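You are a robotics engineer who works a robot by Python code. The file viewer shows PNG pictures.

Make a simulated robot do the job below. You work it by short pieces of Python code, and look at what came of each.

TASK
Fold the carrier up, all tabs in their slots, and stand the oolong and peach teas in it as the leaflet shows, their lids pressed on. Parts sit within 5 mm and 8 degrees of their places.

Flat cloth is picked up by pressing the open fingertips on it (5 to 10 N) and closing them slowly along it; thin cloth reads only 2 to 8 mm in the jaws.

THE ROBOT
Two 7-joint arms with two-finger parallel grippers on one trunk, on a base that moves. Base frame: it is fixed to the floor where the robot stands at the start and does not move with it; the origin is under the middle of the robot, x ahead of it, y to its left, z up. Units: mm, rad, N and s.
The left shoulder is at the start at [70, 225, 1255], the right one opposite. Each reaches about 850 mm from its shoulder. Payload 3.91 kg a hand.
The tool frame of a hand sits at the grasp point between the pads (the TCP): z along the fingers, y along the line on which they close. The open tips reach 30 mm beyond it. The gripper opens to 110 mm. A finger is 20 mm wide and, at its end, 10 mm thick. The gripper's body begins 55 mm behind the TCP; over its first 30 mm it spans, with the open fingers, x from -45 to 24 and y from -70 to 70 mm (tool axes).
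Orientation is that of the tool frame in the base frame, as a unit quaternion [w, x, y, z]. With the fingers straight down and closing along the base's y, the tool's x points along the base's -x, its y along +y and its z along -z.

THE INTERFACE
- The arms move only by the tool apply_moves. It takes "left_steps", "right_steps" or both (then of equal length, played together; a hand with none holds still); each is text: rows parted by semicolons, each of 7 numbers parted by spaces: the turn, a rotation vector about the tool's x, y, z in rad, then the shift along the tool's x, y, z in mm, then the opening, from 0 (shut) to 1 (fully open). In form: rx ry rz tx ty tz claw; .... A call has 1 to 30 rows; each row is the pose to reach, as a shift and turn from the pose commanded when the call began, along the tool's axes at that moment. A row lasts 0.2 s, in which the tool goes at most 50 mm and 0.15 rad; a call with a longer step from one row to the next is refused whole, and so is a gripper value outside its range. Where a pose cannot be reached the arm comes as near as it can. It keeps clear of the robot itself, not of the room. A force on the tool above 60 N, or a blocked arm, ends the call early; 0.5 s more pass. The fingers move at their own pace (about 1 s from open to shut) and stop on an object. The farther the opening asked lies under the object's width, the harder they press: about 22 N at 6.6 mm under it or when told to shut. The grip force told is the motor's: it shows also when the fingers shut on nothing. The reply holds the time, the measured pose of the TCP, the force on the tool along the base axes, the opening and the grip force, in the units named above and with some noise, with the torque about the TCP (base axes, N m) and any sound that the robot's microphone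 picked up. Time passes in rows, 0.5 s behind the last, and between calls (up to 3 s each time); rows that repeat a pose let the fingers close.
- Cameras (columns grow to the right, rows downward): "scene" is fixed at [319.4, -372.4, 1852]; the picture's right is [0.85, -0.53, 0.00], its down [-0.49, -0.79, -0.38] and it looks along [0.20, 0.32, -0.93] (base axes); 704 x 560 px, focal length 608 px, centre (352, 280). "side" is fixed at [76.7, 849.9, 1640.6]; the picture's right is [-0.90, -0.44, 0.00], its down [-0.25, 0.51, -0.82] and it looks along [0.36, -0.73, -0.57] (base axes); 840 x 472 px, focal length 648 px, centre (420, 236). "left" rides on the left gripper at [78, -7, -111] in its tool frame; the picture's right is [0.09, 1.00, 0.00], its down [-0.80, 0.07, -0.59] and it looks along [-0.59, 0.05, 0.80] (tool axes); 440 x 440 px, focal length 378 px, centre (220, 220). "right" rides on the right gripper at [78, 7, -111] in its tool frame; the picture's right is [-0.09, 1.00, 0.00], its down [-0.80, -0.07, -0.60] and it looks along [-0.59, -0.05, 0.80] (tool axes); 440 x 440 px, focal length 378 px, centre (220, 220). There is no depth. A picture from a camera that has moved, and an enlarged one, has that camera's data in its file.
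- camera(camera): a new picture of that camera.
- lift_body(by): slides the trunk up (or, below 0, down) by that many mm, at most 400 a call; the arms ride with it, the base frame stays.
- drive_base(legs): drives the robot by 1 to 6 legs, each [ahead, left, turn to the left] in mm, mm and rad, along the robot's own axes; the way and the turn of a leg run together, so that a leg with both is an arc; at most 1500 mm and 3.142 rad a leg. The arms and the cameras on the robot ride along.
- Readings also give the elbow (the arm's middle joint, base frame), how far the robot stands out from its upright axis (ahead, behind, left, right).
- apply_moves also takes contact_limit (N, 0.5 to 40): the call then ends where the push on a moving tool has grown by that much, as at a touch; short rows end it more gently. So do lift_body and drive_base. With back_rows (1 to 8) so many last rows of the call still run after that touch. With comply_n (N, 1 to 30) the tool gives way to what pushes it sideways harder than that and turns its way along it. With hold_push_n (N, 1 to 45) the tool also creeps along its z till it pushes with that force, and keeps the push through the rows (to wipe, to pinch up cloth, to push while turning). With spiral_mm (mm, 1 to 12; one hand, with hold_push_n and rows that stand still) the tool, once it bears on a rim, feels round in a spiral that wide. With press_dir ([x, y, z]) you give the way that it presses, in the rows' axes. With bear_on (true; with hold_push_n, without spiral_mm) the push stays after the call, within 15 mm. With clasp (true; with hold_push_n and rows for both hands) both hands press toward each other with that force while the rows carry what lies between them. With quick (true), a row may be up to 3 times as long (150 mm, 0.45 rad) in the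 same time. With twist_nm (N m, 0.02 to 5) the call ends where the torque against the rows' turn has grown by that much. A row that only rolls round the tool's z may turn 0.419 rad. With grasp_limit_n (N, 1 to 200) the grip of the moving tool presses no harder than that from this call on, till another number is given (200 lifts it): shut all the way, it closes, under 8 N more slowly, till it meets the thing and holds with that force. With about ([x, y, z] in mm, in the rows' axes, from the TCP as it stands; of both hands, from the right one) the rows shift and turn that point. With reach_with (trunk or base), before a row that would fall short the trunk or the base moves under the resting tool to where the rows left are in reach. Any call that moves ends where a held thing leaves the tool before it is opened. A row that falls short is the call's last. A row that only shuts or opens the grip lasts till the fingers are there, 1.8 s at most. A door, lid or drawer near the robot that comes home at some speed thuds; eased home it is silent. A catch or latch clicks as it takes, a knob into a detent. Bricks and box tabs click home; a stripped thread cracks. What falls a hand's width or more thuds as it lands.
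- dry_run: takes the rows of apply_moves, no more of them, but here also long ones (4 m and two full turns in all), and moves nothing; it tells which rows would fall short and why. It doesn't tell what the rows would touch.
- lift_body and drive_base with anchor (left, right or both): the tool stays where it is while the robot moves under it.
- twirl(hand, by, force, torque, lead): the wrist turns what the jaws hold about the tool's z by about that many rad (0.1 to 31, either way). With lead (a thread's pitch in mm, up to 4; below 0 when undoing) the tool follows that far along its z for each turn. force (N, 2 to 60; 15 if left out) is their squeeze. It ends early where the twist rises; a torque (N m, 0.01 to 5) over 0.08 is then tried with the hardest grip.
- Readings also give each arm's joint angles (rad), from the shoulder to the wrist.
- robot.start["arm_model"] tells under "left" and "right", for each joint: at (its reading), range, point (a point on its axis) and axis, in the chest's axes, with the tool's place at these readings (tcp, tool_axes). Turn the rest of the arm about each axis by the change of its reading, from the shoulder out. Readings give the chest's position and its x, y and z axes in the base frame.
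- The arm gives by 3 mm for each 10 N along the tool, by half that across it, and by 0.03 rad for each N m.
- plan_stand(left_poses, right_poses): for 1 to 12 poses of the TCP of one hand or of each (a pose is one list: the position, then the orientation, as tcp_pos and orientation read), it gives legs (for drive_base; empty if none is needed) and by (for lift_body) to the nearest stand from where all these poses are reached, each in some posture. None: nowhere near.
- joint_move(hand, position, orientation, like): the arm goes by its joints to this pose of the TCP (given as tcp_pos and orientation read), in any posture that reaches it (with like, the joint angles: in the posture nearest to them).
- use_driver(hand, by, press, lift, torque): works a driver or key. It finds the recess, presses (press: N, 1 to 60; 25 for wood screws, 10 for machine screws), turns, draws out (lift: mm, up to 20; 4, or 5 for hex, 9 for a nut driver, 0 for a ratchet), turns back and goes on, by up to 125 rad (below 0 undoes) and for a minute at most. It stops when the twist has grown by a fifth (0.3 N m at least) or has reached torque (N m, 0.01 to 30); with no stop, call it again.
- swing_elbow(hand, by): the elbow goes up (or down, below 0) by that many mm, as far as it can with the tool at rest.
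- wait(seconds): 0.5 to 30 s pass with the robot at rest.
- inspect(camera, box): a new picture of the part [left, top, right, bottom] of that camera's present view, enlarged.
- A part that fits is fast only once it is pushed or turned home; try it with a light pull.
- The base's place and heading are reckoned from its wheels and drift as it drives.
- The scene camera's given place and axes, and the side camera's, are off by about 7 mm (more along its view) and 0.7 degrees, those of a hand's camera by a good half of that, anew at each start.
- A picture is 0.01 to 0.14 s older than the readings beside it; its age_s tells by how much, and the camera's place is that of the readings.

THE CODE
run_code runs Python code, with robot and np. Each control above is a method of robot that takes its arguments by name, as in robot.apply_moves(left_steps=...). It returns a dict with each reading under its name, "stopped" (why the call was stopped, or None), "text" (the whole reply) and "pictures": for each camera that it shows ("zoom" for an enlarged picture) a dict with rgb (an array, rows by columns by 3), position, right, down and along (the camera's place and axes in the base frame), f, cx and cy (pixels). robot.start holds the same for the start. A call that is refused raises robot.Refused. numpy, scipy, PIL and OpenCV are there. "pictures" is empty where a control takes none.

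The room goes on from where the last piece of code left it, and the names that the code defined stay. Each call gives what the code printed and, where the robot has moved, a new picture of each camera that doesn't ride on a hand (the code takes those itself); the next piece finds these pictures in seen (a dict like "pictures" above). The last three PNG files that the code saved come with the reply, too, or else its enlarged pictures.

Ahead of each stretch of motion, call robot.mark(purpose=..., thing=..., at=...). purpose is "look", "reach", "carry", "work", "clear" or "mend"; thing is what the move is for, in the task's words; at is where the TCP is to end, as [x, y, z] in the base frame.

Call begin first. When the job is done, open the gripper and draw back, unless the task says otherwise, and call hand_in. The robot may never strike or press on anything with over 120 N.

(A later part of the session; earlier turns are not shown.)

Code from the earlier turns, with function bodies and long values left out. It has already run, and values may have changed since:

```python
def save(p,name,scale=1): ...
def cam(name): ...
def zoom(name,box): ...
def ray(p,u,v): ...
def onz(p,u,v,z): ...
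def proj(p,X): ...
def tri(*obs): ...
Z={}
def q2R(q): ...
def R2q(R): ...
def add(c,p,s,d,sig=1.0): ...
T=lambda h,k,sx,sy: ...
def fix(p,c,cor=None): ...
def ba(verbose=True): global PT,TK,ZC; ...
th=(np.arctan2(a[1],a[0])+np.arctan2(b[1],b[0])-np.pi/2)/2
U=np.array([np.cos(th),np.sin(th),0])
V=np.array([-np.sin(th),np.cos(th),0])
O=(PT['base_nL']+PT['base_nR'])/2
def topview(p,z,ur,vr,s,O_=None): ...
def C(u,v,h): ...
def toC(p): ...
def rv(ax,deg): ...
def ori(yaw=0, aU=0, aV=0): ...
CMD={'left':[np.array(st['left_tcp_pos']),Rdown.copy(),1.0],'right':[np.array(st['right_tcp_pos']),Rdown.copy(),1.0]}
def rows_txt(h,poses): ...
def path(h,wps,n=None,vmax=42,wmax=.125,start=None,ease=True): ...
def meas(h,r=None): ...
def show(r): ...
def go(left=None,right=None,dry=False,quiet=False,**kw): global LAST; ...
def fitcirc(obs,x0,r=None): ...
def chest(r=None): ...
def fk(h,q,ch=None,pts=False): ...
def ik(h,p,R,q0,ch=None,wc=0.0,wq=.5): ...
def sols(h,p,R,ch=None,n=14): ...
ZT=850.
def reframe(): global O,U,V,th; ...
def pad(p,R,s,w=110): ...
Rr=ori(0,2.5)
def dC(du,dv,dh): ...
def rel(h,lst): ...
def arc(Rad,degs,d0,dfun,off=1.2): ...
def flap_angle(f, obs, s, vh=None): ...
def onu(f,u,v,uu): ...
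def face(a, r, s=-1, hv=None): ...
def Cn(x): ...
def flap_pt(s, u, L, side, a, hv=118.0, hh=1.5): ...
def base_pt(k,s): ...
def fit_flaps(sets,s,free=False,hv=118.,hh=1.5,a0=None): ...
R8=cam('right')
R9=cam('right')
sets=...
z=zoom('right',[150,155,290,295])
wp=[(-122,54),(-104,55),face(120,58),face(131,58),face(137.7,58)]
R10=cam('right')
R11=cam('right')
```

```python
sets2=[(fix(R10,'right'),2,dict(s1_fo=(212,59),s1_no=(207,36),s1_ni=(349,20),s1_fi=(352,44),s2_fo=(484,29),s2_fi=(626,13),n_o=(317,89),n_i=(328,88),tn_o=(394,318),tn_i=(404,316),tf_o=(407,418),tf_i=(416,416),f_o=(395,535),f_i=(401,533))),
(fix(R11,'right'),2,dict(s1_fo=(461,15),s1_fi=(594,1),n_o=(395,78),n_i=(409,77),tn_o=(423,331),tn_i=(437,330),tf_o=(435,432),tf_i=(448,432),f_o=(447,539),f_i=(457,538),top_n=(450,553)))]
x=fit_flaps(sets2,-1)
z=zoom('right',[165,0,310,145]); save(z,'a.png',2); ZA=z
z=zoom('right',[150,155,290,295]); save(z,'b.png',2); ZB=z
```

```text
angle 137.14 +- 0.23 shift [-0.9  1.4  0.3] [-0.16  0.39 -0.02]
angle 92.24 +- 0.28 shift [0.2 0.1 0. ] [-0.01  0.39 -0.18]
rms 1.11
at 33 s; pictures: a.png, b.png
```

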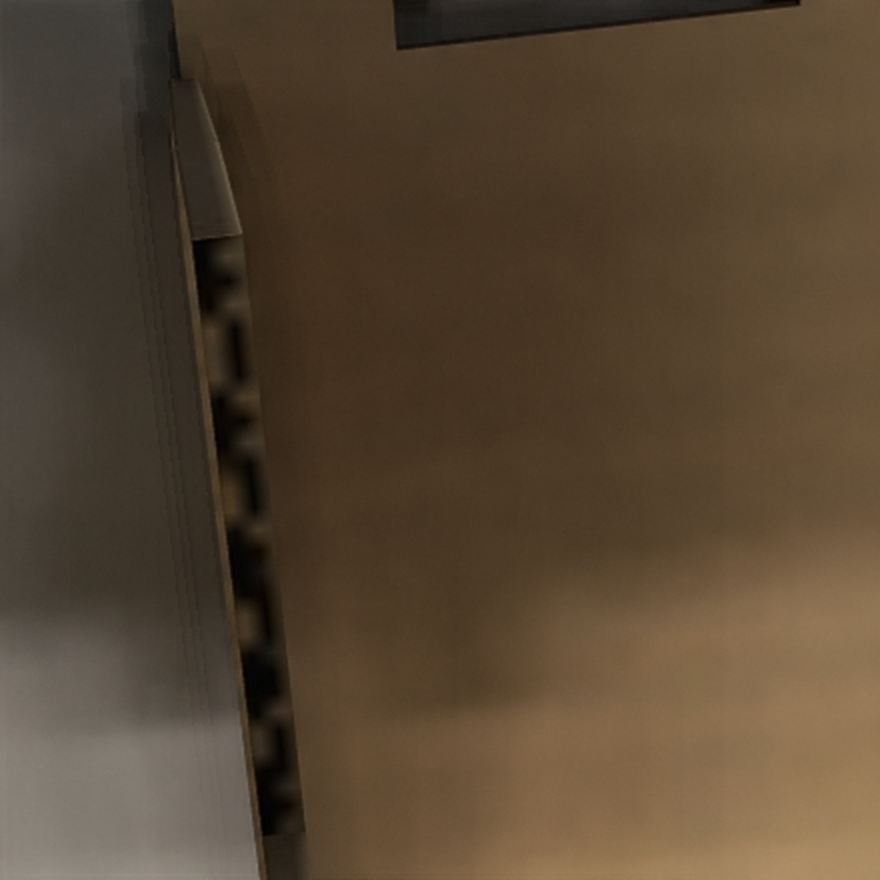

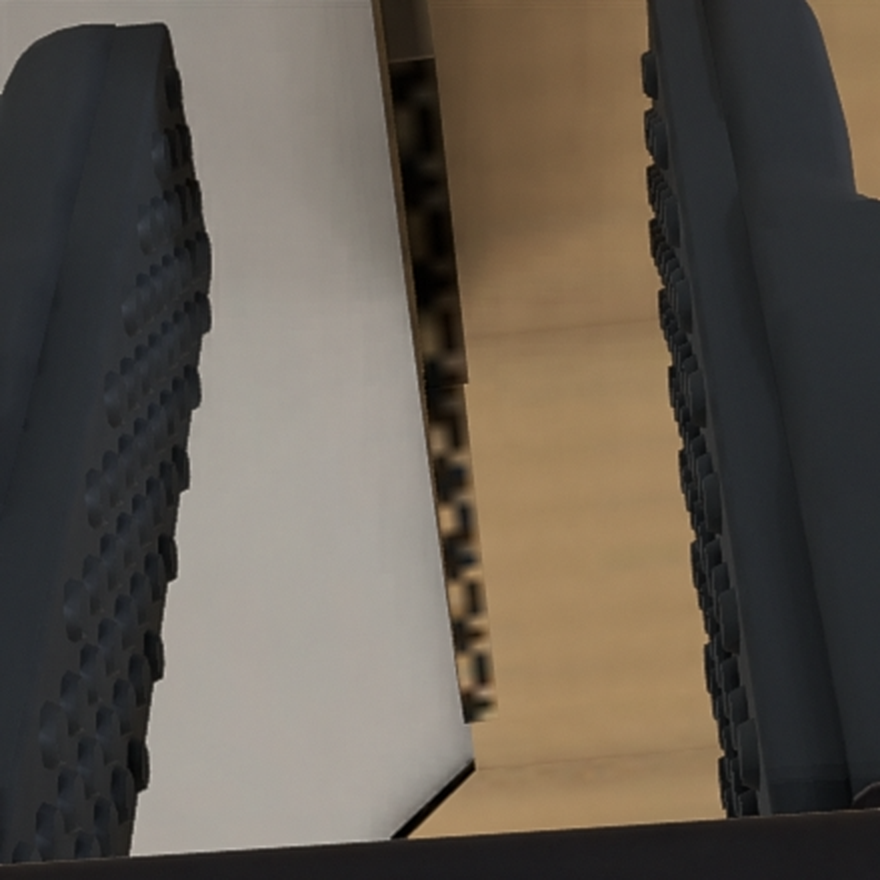

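```python
r=robot.wait(seconds=3); LAST=r
z=zoom('right',[165,0,310,145]); save(z,'a.png',2)
```

```text
at 36 s; pictures: scene, side, a.png
```

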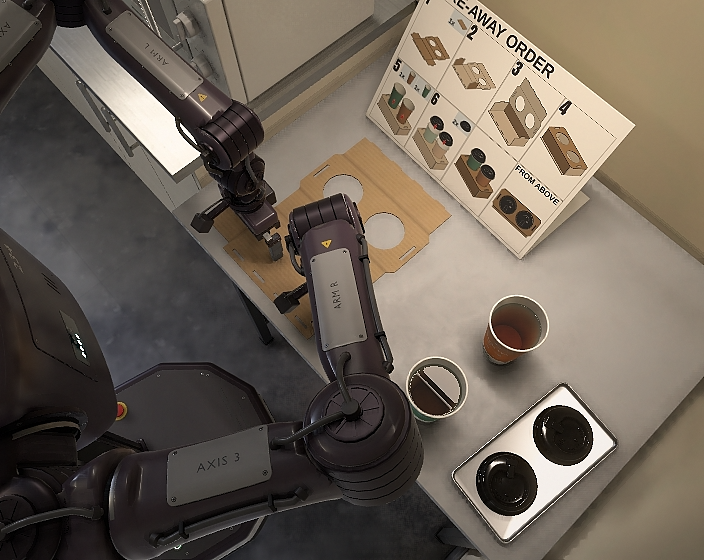

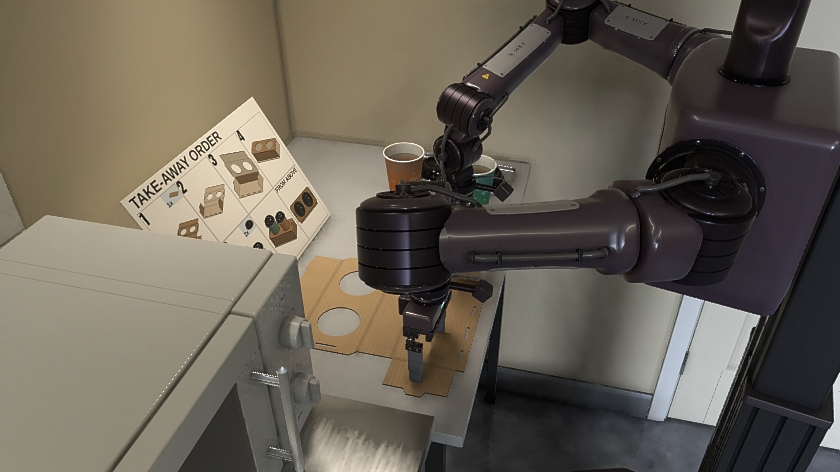

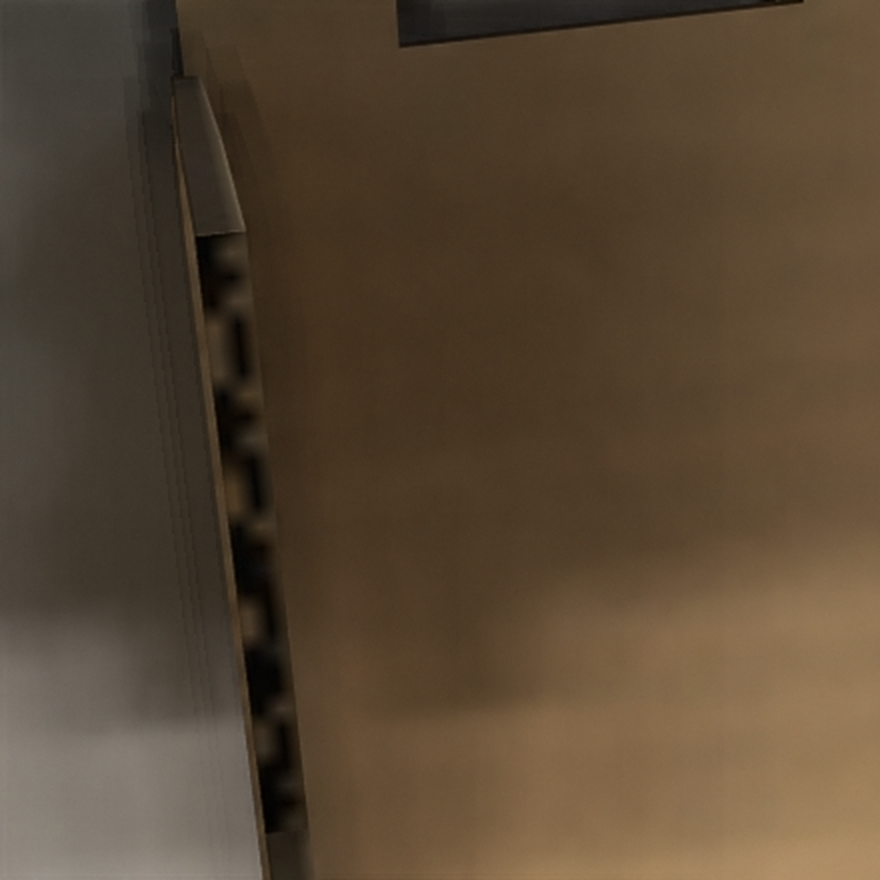

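```python
robot.mark(purpose='work',thing='right end flap, set it square',at=C(68,-118,85).tolist())
r=go(right=rel('right',[(0,-8,0),(0,-14,0),(0,-16.5,0)]))
R12=cam('right'); save(R12,'a.png',2)
r=go(right=rel('right',[(0,6,0),(0,12,0)]))
R13=cam('right'); save(R13,'b.png',2)
```

```text
t 37.2 stopped: None
  left tcpC [67.1 94.4 33. ] err [0.4 0.3 0. ] rot [ 0.02  0.11 -0.05] F [-0.6  0.7 14.6] w 109.8 gf 0.1
  right tcpC [  68.9 -133.    84.8] err [ 0.4  1.8 -0.8] rot [ 0.15 -0.05  0.01] F [ 0.1 -0.   0.6] w 29.5 gf 0.1
  | right joints allow a turn about the tool's z of: [0.349, -5.934]
t 38.1 stopped: None
  left tcpC [67.1 94.4 33. ] err [0.4 0.3 0. ] rot [ 0.02  0.11 -0.05] F [-2.   0.5 15.3] w 109.8 gf 0.0
  right tcpC [  67.2 -121.6   85.5] err [-1.3  1.2 -0.1] rot [ 0.15 -0.05  0.01] F [-0.3 -0.4 -0.9] w 29.5 gf 0.1
  | right joints allow a turn about the tool's z of: [0.349, -5.934]
at 38 s; pictures: scene, side, a.png, b.png
```

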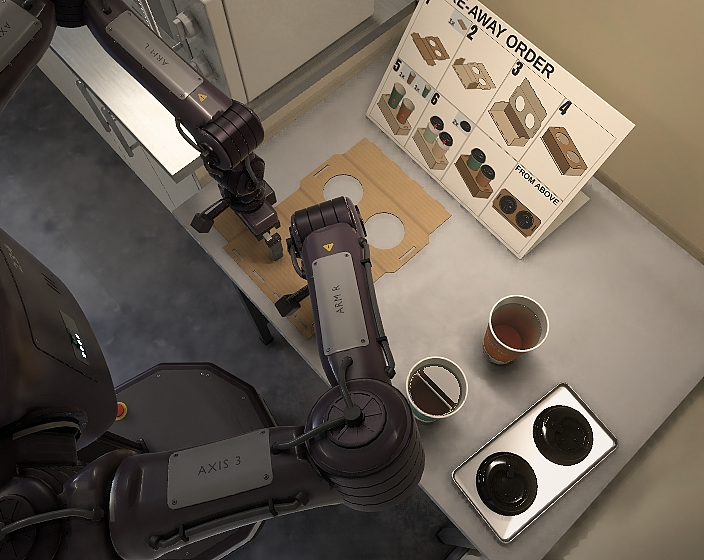

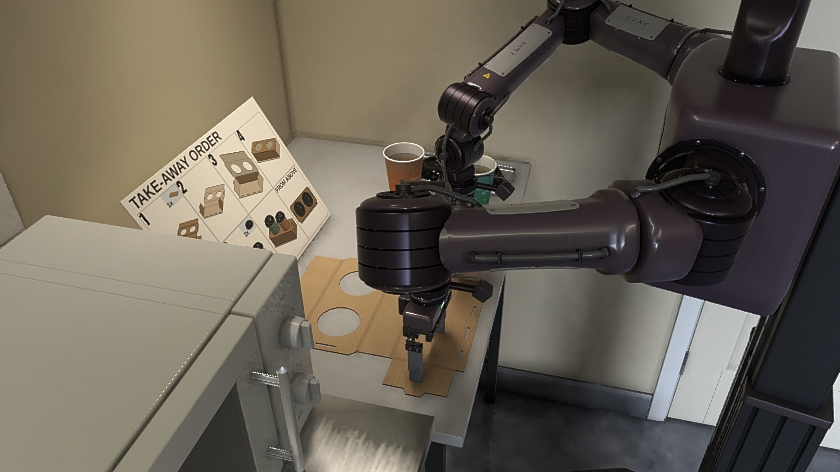

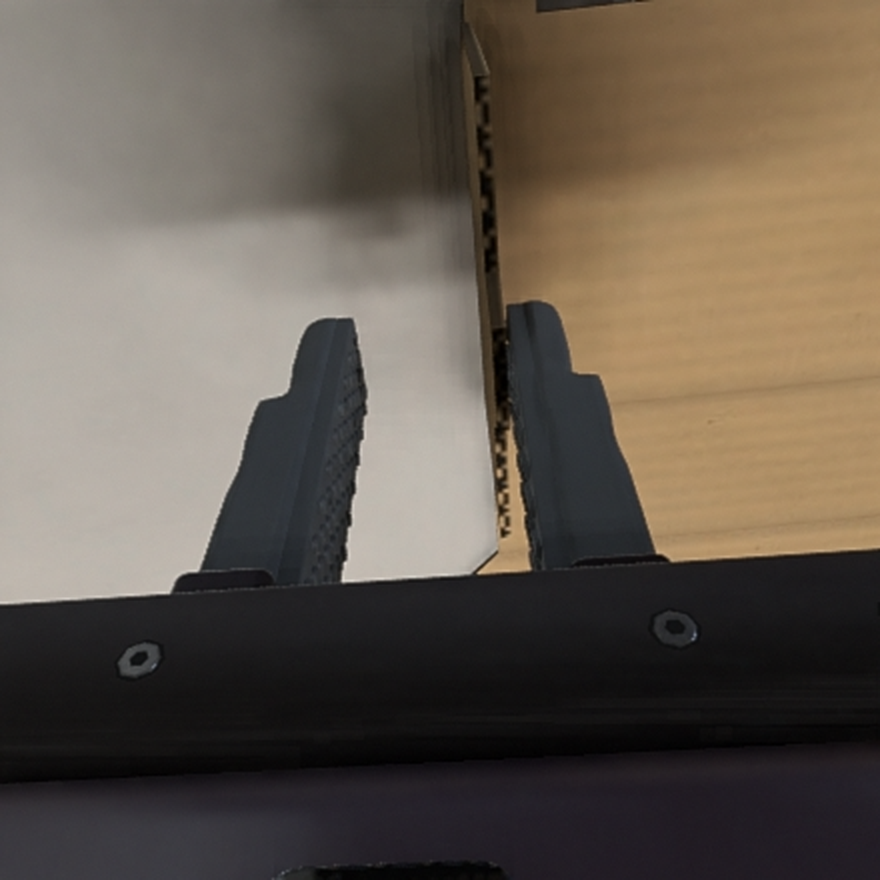

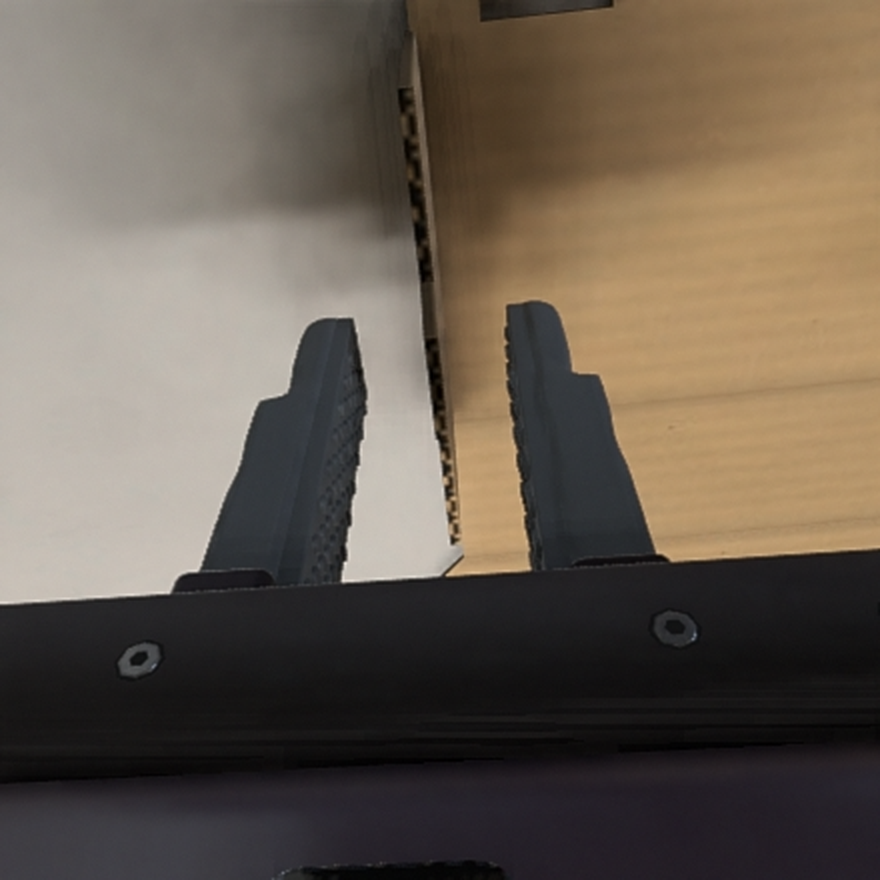

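```python
sets2=[(fix(R12,'right'),2,dict(s1_fo=(537,12),n_o=(475,76),n_i=(489,75),tn_o=(493,329),tn_i=(506,328),f_o=(501,537),f_i=(511,536),top_n=(498,550))),
(fix(R13,'right'),2,dict(s1_fo=(481,21),s1_fi=(613,7),n_o=(399,89),n_i=(413,88),tn_o=(425,339),tn_i=(438,338),f_o=(451,544),f_i=(461,543),top_n=(463,557)))]
x=fit_flaps(sets2,-1)
z=zoom('right',[165,0,310,145]); save(z,'a.png',2); ZA=z
z=zoom('right',[150,155,290,295]); save(z,'b.png',2); ZB=z
```

```text
angle 88.67 +- 0.29 shift [-0.3  1.2  0.6] [ 0.02  0.47 -0.04]
angle 88.71 +- 0.28 shift [0.2 1.2 0.3] [-0.01  0.3   0.01]
rms 1.01
at 38 s; pictures: a.png, b.png
```

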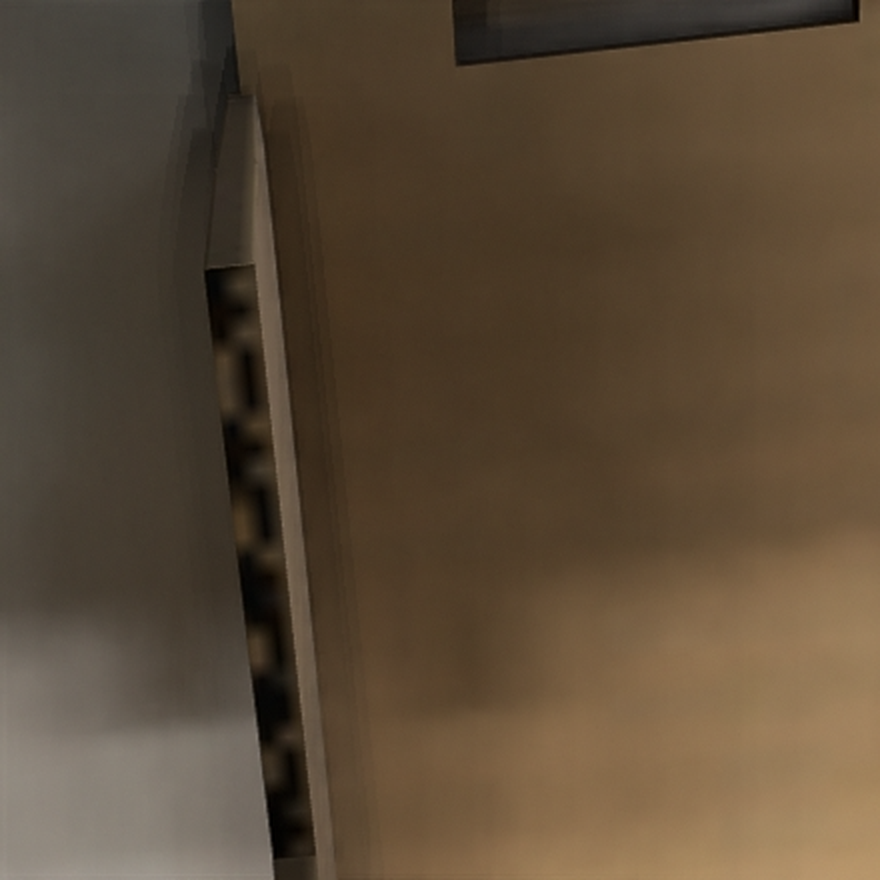

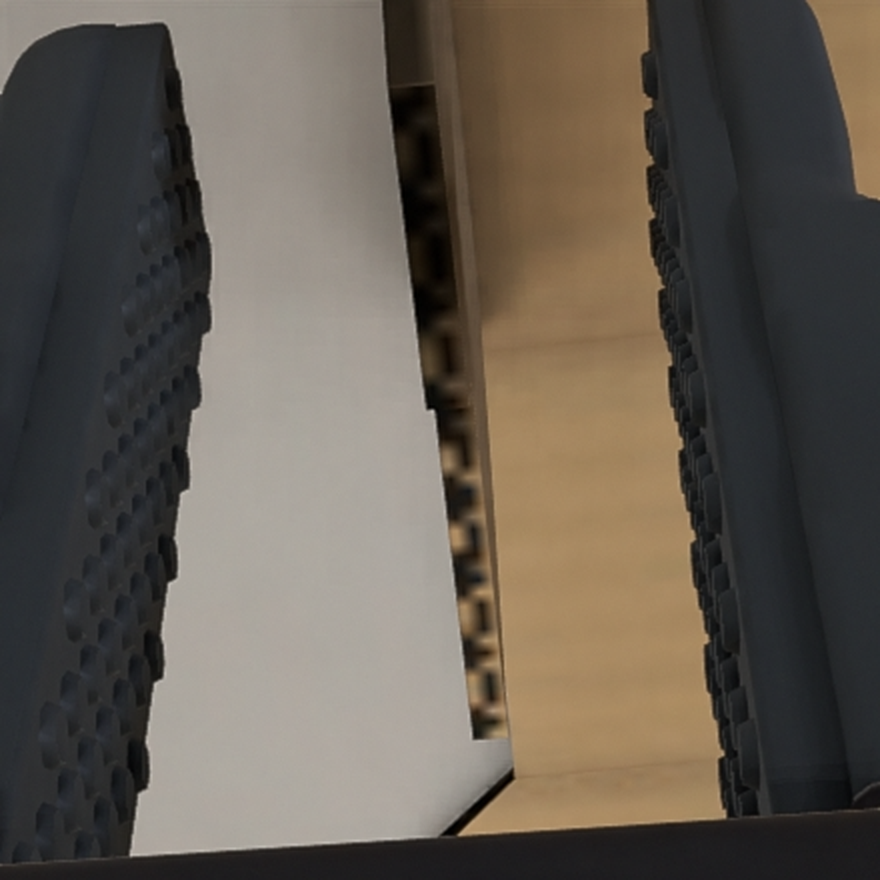

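```python
r=go(right=rel('right',[(0,8,0),(0,13,0),(0,15,0),(0,16,0)]))
R14=cam('right'); save(R14,'a.png',2)
ZA=zoom('right',[130,0,310,180]); save(ZA,'b.png',2)
ZB=zoom('right',[130,150,280,300]); save(ZB,'c.png',2)
```

```text
t 39.1 stopped: None
  left tcpC [67.1 94.4 33. ] err [0.4 0.3 0. ] rot [ 0.02  0.11 -0.05] F [-2.   0.6 14.9] w 109.8 gf 0.1
  right tcpC [  68.4 -107.4   84.5] err [-0.1 -0.5 -1.1] rot [0.16 0.07 0.02] F [ 0.4  0.5 -0.6] w 29.5 gf 0.0
  | right joints allow a turn about the tool's z of: [0.349, -5.934]
at 39 s; pictures: scene, side, a.png, b.png, c.png
```

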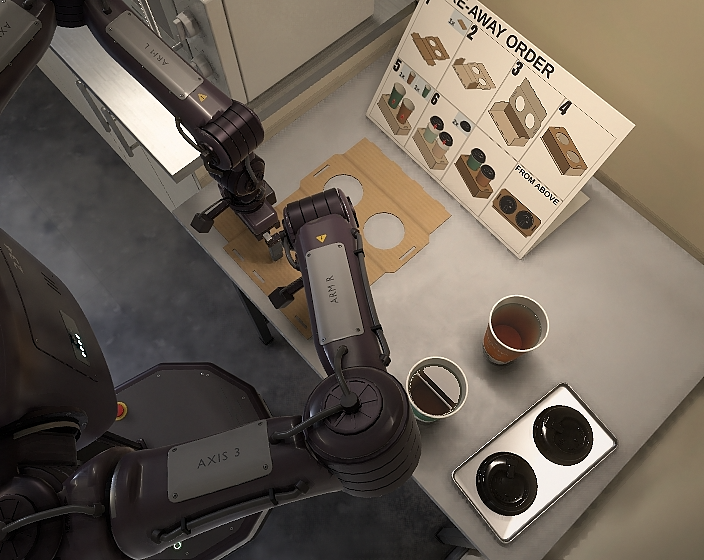

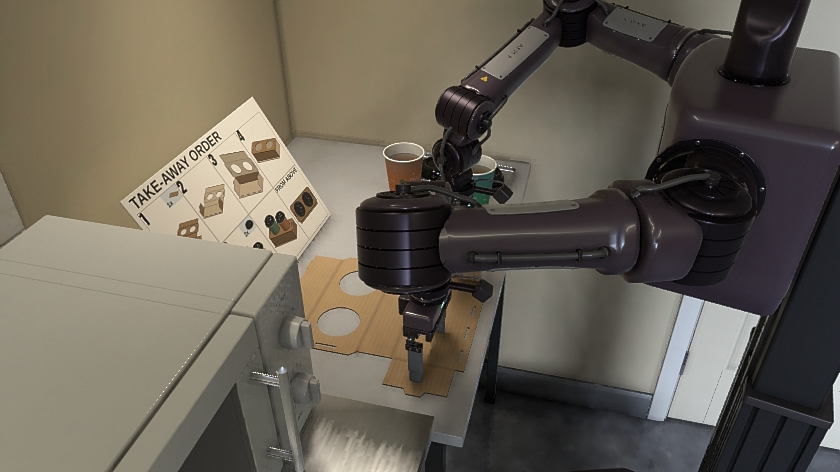

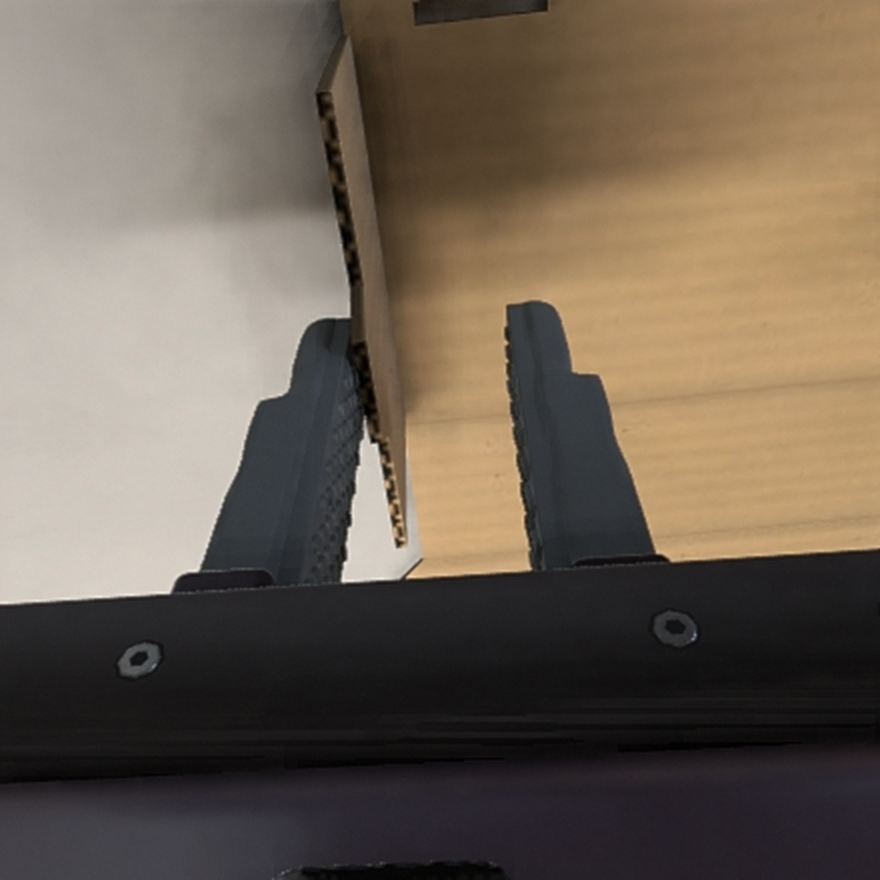

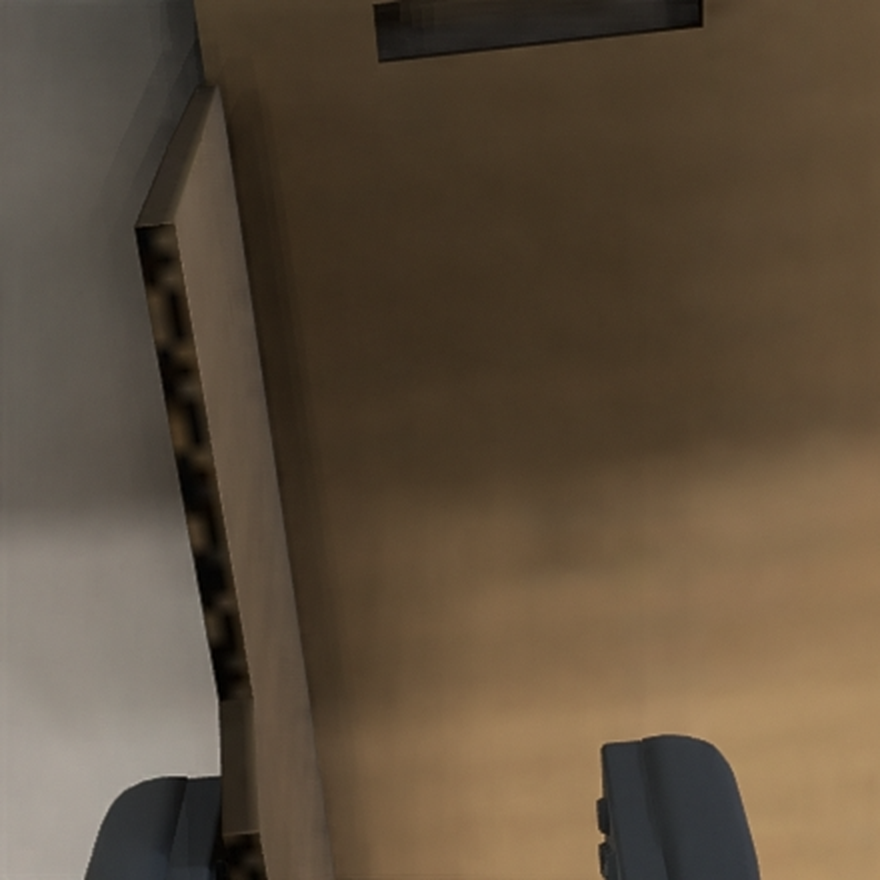

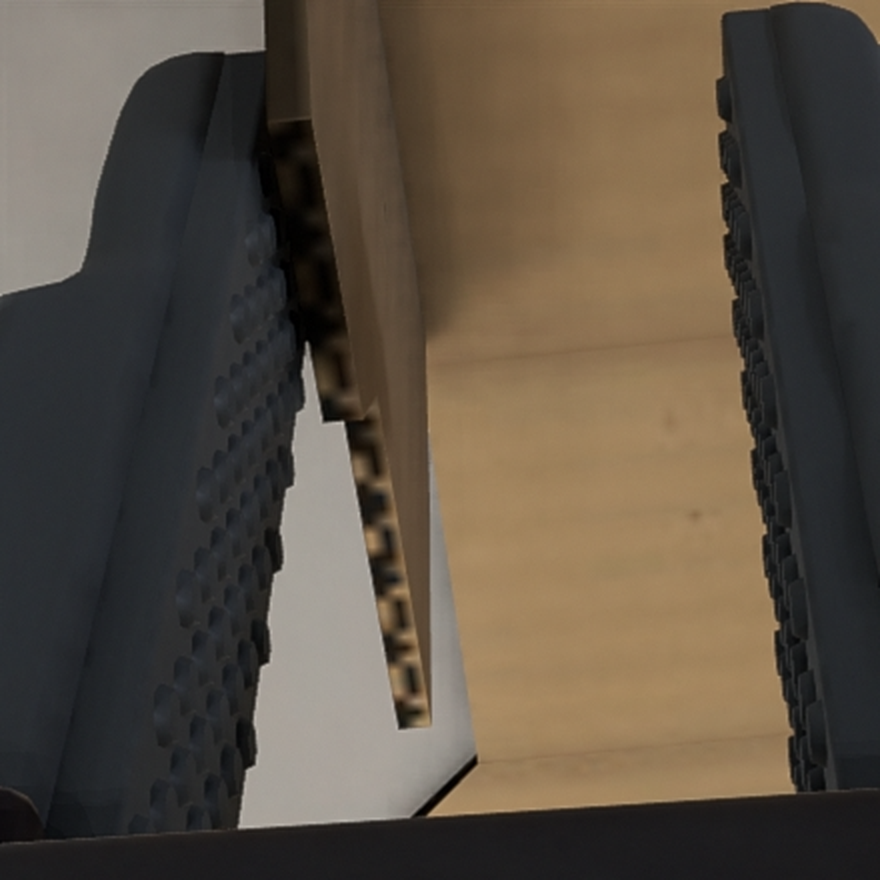

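```python
def unz(z,base,sc,d):
    # zoom pixels (shown at scale sc) -> 2x pixels of the full picture
    k=base['f']/z['f']
    return {n:((((u+.5)/sc-z['cx'])*k+base['cx'])*2-.5,(((v+.5)/sc-z['cy'])*k+base['cy'])*2-.5) for n,(u,v) in d.items()}
d={**unz(ZA,R14,2,dict(s1_fo=(379,62),s1_fi=(704,26),root_n=(218,86),n_o=(135,226),n_i=(175,223))),**unz(ZB,R14,2,dict(tn_o=(268,123),tn_i=(312,120),tf_o=(324,421),tf_i=(366,419),f_o=(399,728),f_i=(431,727),top_n=(478,760)))}
TH=2.6
x=fit_flaps([(fix(R14,'right'),2,d)],-1,hh=1.3)
```

```text
angle 89.77 +- 0.26 shift [0.4 2.4 0.6] [0.04 0.28 0.03]
rms 0.61
at 39 s; pictures: none, as the robot has not moved
```

```python
Rl=ori(0,-2.5); R0_=ori()
robot.mark(purpose='reach',thing='carrier base (right hand) and left end flap (left hand)',at=C(68,-96,33).tolist())
p,R,g=CMD['right']
pr=[(p+dC(0,-2,-3),R,1),(p+dC(0,-3,-14),ori(0,1.7),1),(p+dC(0,-3,-26),ori(0,.8),1),(C(68,-106,50),R0_,1),(C(68,-100,42),R0_,1),(C(68,-96,37),R0_,1)]
p,R,g=CMD['left']
pl=[(p+dC(0,0,7),R,1),(C(67,103,43),ori(-3,-.6),1),(C(67.5,120,43),ori(-1.5,-1.5),1),(C(68,134,41),Rl,1),pad(C(68,191.5,5),Rl,1),pad(C(68,191.5,3),Rl,1)]
go(left=pl,right=pr,dry=True)
r=go(left=pl,right=pr)
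robot.mark(purpose='work',thing='carrier base, hold it down',at=C(68,-96,33).tolist())
r=go(right=[tuple(CMD['right'])]*3,hold_push_n=20,bear_on=True)
p,R=meas('left'); print('pad',toC(p+R@[0,55,30]))
L2=cam('left'); save(L2,'a.png',2); R15=cam('right'); save(R15,'b.png',2)
```

```text
6 rows: every row is in reach
t 41.4 stopped: None
  left tcpC [ 68.1 136.7  34.4] err [ 0.1 -1.2 -1. ] rot [ 0.54 -0.03 -0.33] F [-0.6 -5.2 13.8] w 108.6 gf 0.0
  right tcpC [ 67.6 -95.4  36.9] err [-0.4  0.6 -0.1] rot [ 0.34 -0.04  0.01] F [ 0.1 -0.1 -0.1] w 110.2 gf 0.0
  | left joints allow a turn about the tool's z of: [5.934, -0.175]
  | right joints allow a turn about the tool's z of: [0.349, -5.934]
t 42.4 stopped: None
  left tcpC [ 68.1 136.8  34.5] err [ 0.1 -1.1 -0.9] rot [ 0.52 -0.26 -0.32] F [ 0.6 -4.7 13.6] w 108.7 gf 0.1
  right tcpC [ 67.5 -94.7  30.4] err [0. 0. 0.] rot [ 1.37 -0.14  0.14] F [-2.8 -2.1 19.8] w 109.3 gf 0.0
  | right joints allow a turn about the tool's z of: [0.349, -5.934]
pad [ 68.52224657 190.69830593   2.61421135]
at 42 s; pictures: scene, side, a.png, b.png
```

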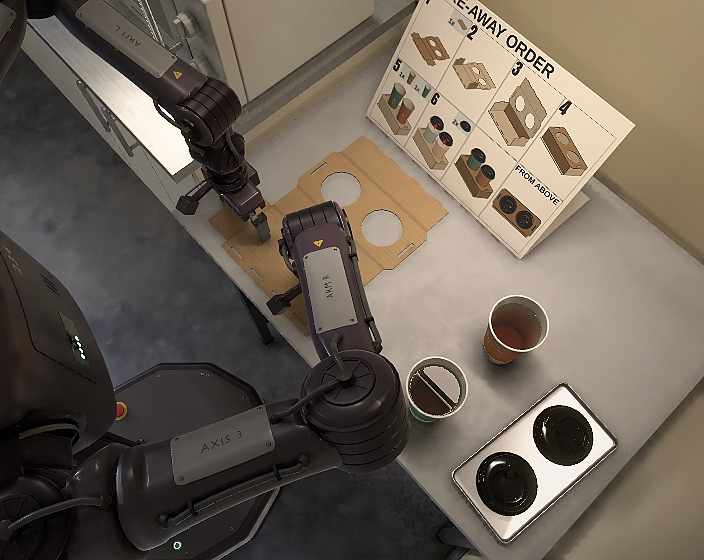

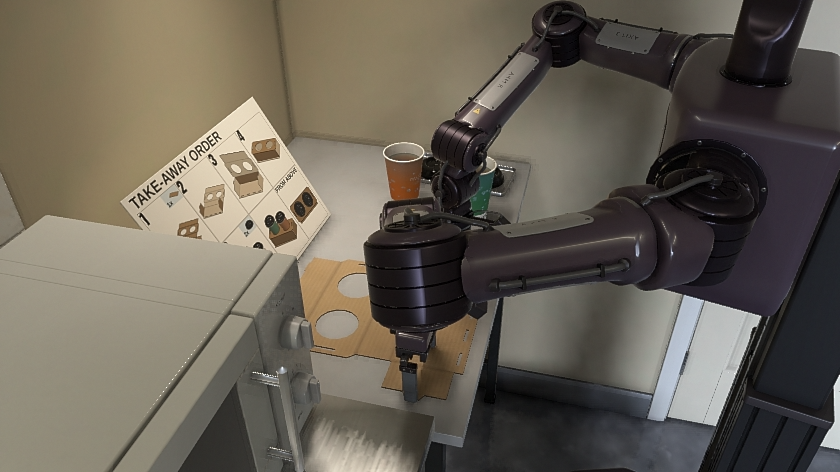

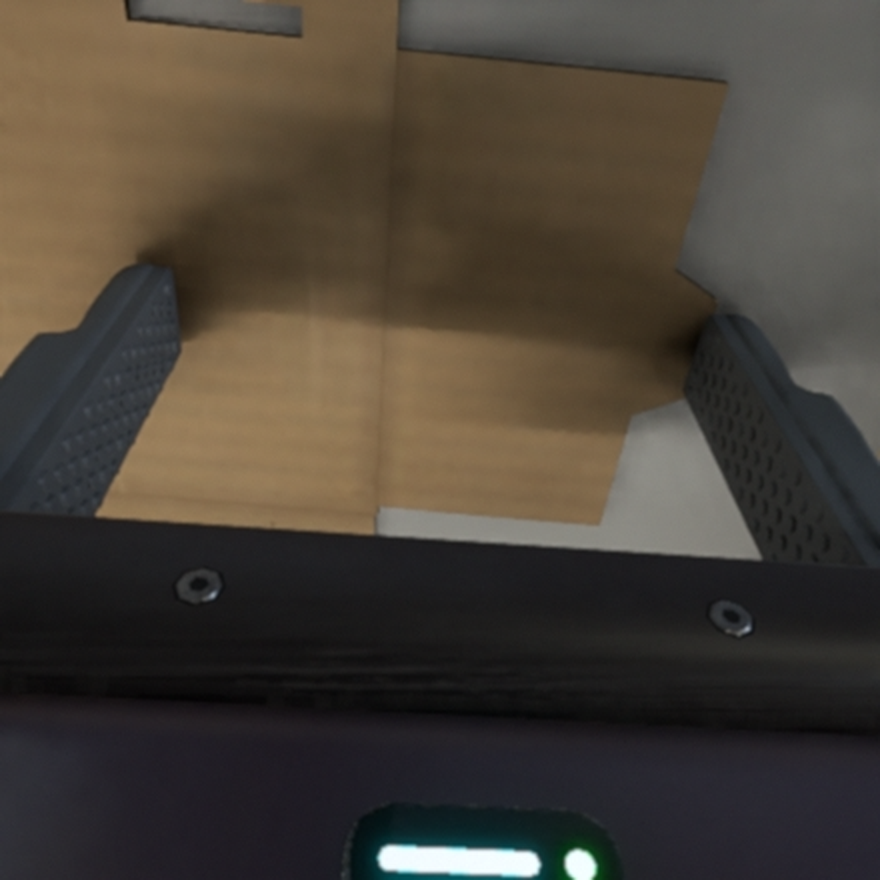

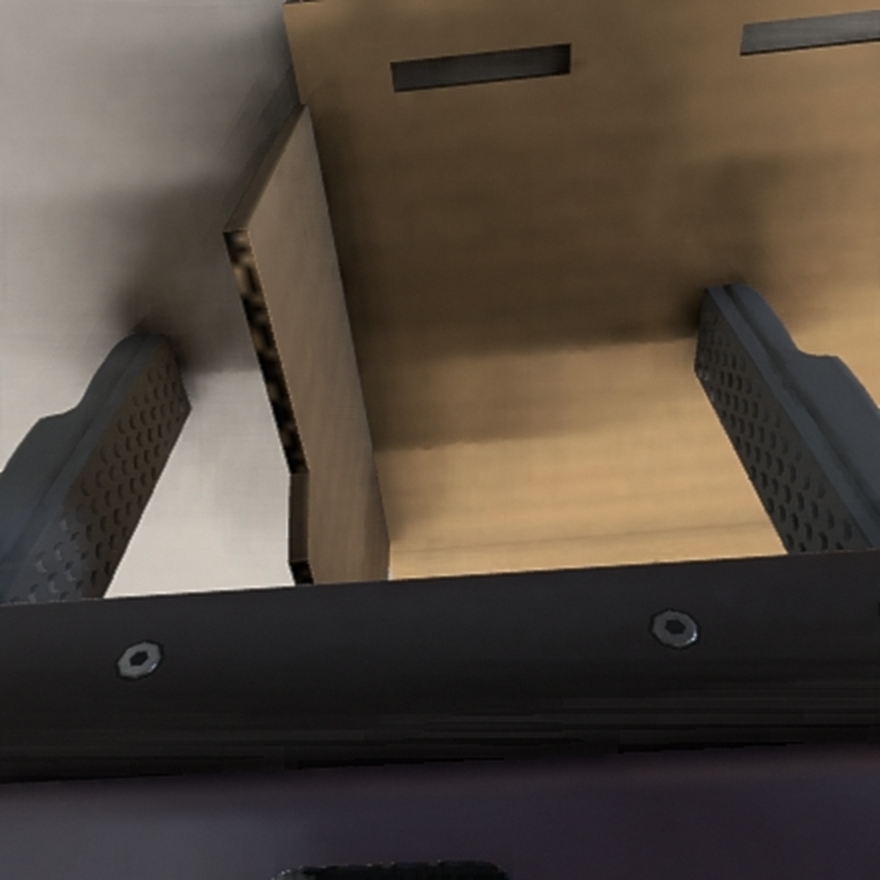

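```python
def resync(h,r=None,R=None):
    r=r or LAST; p,Rm=meas(h,r); F=np.array(r[h+'_wrist_force']); z=Rm[:,2]; Fa=(F@z)*z
    CMD[h][0]=p-.3*Fa-.15*(F-Fa)
    if R is not None: CMD[h][1]=R
resync('left',R=Rl); resync('right',R=R0_)
Z['s1']=zoom('scene',[290,125,470,290]); save(Z['s1'],'a.png',1.4)
Z['s2']=zoom('scene',[195,185,325,320]); save(Z['s2'],'b.png',1.4)
f=fix(L2,'left')
for k,(u,v) in dict(flapL_n=(727,82),flapL_root_n=(398,48),tabL_root_n=(678,269),tabL_tip_n=(717,298),tabL_root_f=(630,414),flapL_f=(601,525),flapL_root_f=(379,507),s4_fl=(302,37),s4_fr=(130,19)).items():
    print(k,toC(onz(f,(u+.5)/2,(v+.5)/2,853)).round(1))
f=fix(R15,'right')
for k,(u,v) in dict(corner=(285,3),s1_fo=(395,92),s1_no=(390,62),s1_ni=(571,43),s1_fi=(571,73),s2_fo=(740,54)).items():
    print(k,toC(onz(f,(u+.5)/2,(v+.5)/2,853)).round(1))
```

```text
flapL_n [ 16.  180.3   3. ]
flapL_root_n [ 16.  123.1   3. ]
tabL_root_n [ 50.7 181.5   3. ]
tabL_tip_n [ 56.1 191.2   3. ]
tabL_root_f [ 86.4 180.4   3. ]
flapL_f [121.1 181.3   3. ]
flapL_root_f [121.2 124.2   3. ]
s4_fl [ 15.9 106.7   3. ]
s4_fr [15.8 77.7  3. ]
corner [   0.4 -109.7    3. ]
s1_fo [ 15.1 -93.9   3. ]
s1_no [ 10.4 -94.1   3. ]
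s1_ni [ 10.3 -64.1   3. ]
s1_fi [ 14.9 -64.    3. ]
s2_fo [ 14.5 -35.8   3. ]
at 42 s; pictures: a.png, b.png
```

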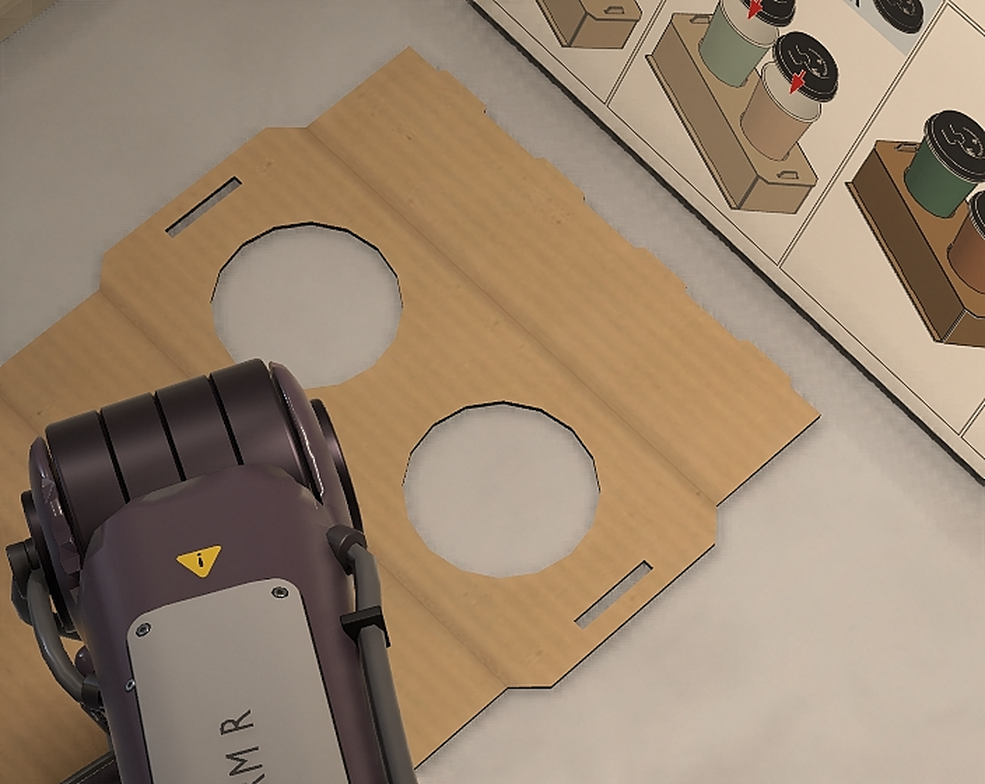

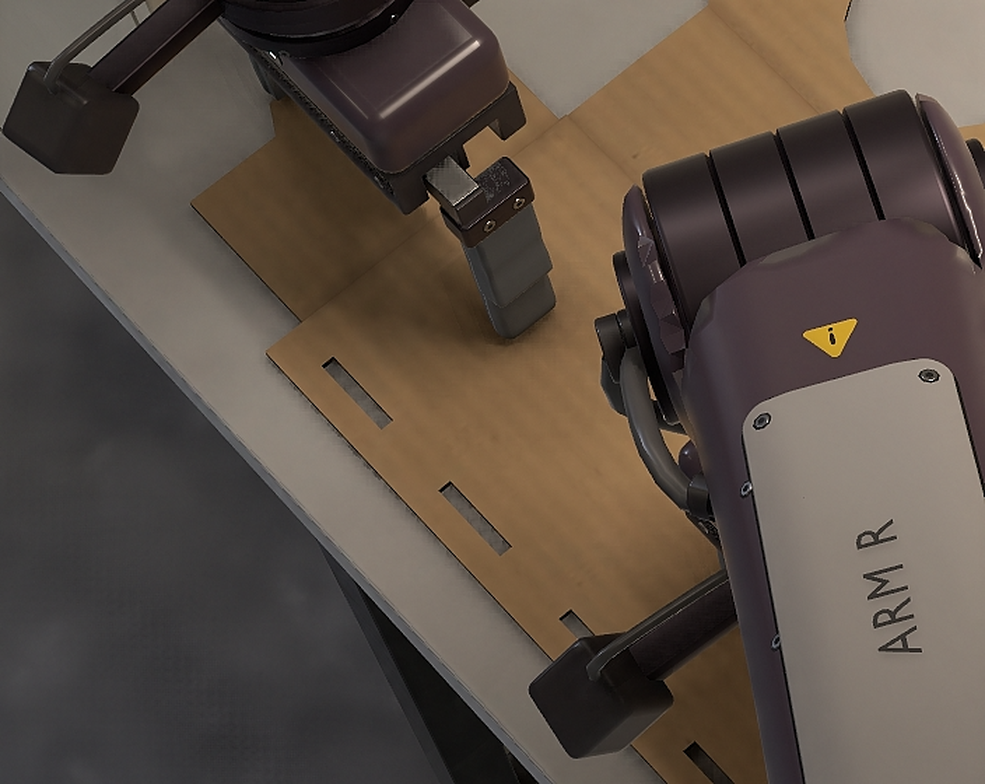

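```python
def carton_from_scene(lst,ref):
    A=[];B=[]
    for z,sc,d in lst:
        f=fix(z,'scene')
        for k,(u,v) in d.items(): A.append(ref[k][:2]);B.append(onz(f,(u+.5)/sc,(v+.5)/sc,ref[k][2]+ZT)[:2])
    A=np.array(A);B=np.array(B);a=A-A.mean(0);b=B-B.mean(0)
    t=np.arctan2((a[:,0]*b[:,1]-a[:,1]*b[:,0]).sum(),(a*b).sum()); Rm=np.array([[np.cos(t),-np.sin(t)],[np.sin(t),np.cos(t)]])
    o=B.mean(0)-Rm@A.mean(0); print('origin',o.round(1),'yaw',np.degrees(t).round(2),'res',np.abs(A@Rm.T+o-B).max().round(1)); return o,t
def setframe(o,t):
    global O,U,V,th
    O=np.array([o[0],o[1],853.]);th=t;U=np.array([np.cos(t),np.sin(t),0]);V=np.array([-np.sin(t),np.cos(t),0])
REF={k:toC(PT[k]) for k in PT}
o,t=carton_from_scene([(Z['s1'],1.4,dict(farL=(409,46),farR=(821,414),topR_f=(717,505),topR_n=(508,687),topL_n=(99,291))),(Z['s2'],1.4,dict(base_nL=(266,354),flapL_n=(191,202)))],REF)
print(toC([o[0],o[1],853])); setframe(o,t)
f=fix(Z['s1'],'scene')
for k,(u,v) in dict(t4a=(436,69),t4b=(447,70),t4c=(486,106),t4d=(485,113),t3a=(533,158),t3b=(544,159),t3c=(585,196),t3d=(584,203),t2a=(634,248),t2b=(645,249),t2c=(686,286),t2d=(685,293),t1a=(736,339),t1b=(748,340),t1c=(791,379),t1d=(790,387),topL_f=(305,127),hole1a=(310,222),hole1b=(402,308),hole1c=(211,302),hole1d=(303,389),hole2a=(503,401),hole2b=(600,492),hole2c=(402,486),hole2d=(499,578),lf1=(470,2),lf2=(980,485)).items(): print(k,toC(onz(f,(u+.5)/1.4,(v+.5)/1.4,853)).round(1))
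Rl=ori(0,-2.5)
p,R=meas('left'); print('pad',toC(p+R@[0,55,30]))
robot.mark(purpose='mend',thing='left end flap, take its edge',at=pad(C(67,190,1),Rl,1)[0].tolist())
r=go(left=[pad(C(67.5,185,6),Rl,1),pad(C(67.5,190,6),Rl,1),pad(C(67.5,190.5,3),Rl,1),pad(C(67.5,190.5,1.8),Rl,1)])
p,R=meas('left'); print('pad',toC(p+R@[0,55,30]))
L3=cam('left'); save(L3,'a.png',2)
```

```text
origin [369.7  49.2] yaw 12.21 res 0.7
[0.8626462  5.86147821 3.        ]
t4a [352.4 102.    3. ]
t4b [355.4  98.5   3. ]
t4c [355.   74.9   3. ]
t4d [352.3  72.7   3. ]
t3a [351.6  43.9   3. ]
t3b [354.5  40.5   3. ]
t3c [354.3  16.6   3. ]
t3d [351.7  14.5   3. ]
t2a [351.6 -14.1   3. ]
t2b [354.5 -17.4   3. ]
t2c [354.3 -40.6   3. ]
t2d [351.8 -42.6   3. ]
t1a [351.6 -71.    3. ]
t1b [354.7 -74.5   3. ]
t1c [354.5 -98.2   3. ]
t1d [ 351.6 -100.4    3. ]
topL_f [294.2 118.    3. ]
hole1a [265.3  83.4   3. ]
hole1b [265.1  29.2   3. ]
hole1c [211.6  83.    3. ]
hole1d [211.9  29.1   3. ]
hole2a [265.4 -28.3   3. ]
hole2b [265.1 -82.4   3. ]
hole2c [211.2 -28.4   3. ]
hole2d [211.4 -82.3   3. ]
lf1 [385.5 116.4   3. ]
lf2 [ 374.1 -180.2    3. ]
pad [ 68.59333412 184.49235464   2.61421135]
t 44.0 stopped: None
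  left tcpC [ 68.4 137.7  32.5] err [ 0.9  0.9 -1.7] rot [0.21 0.13 0.07] F [ 0.1 -0.2 -0.4] w 110.2 gf 0.1
  right tcpC [  66.3 -100.9   30.4] err [-0.3 -0.4  5.9] rot [ 1.38 -0.04  0.14] F [-4.1 -2.7 19.1] w 109.3 gf 0.1
  | left joints allow a turn about the tool's z of: [5.934, -0.175]
pad [ 68.25182951 191.47597943   0.32524208]
at 44 s; pictures: scene, side, a.png
```

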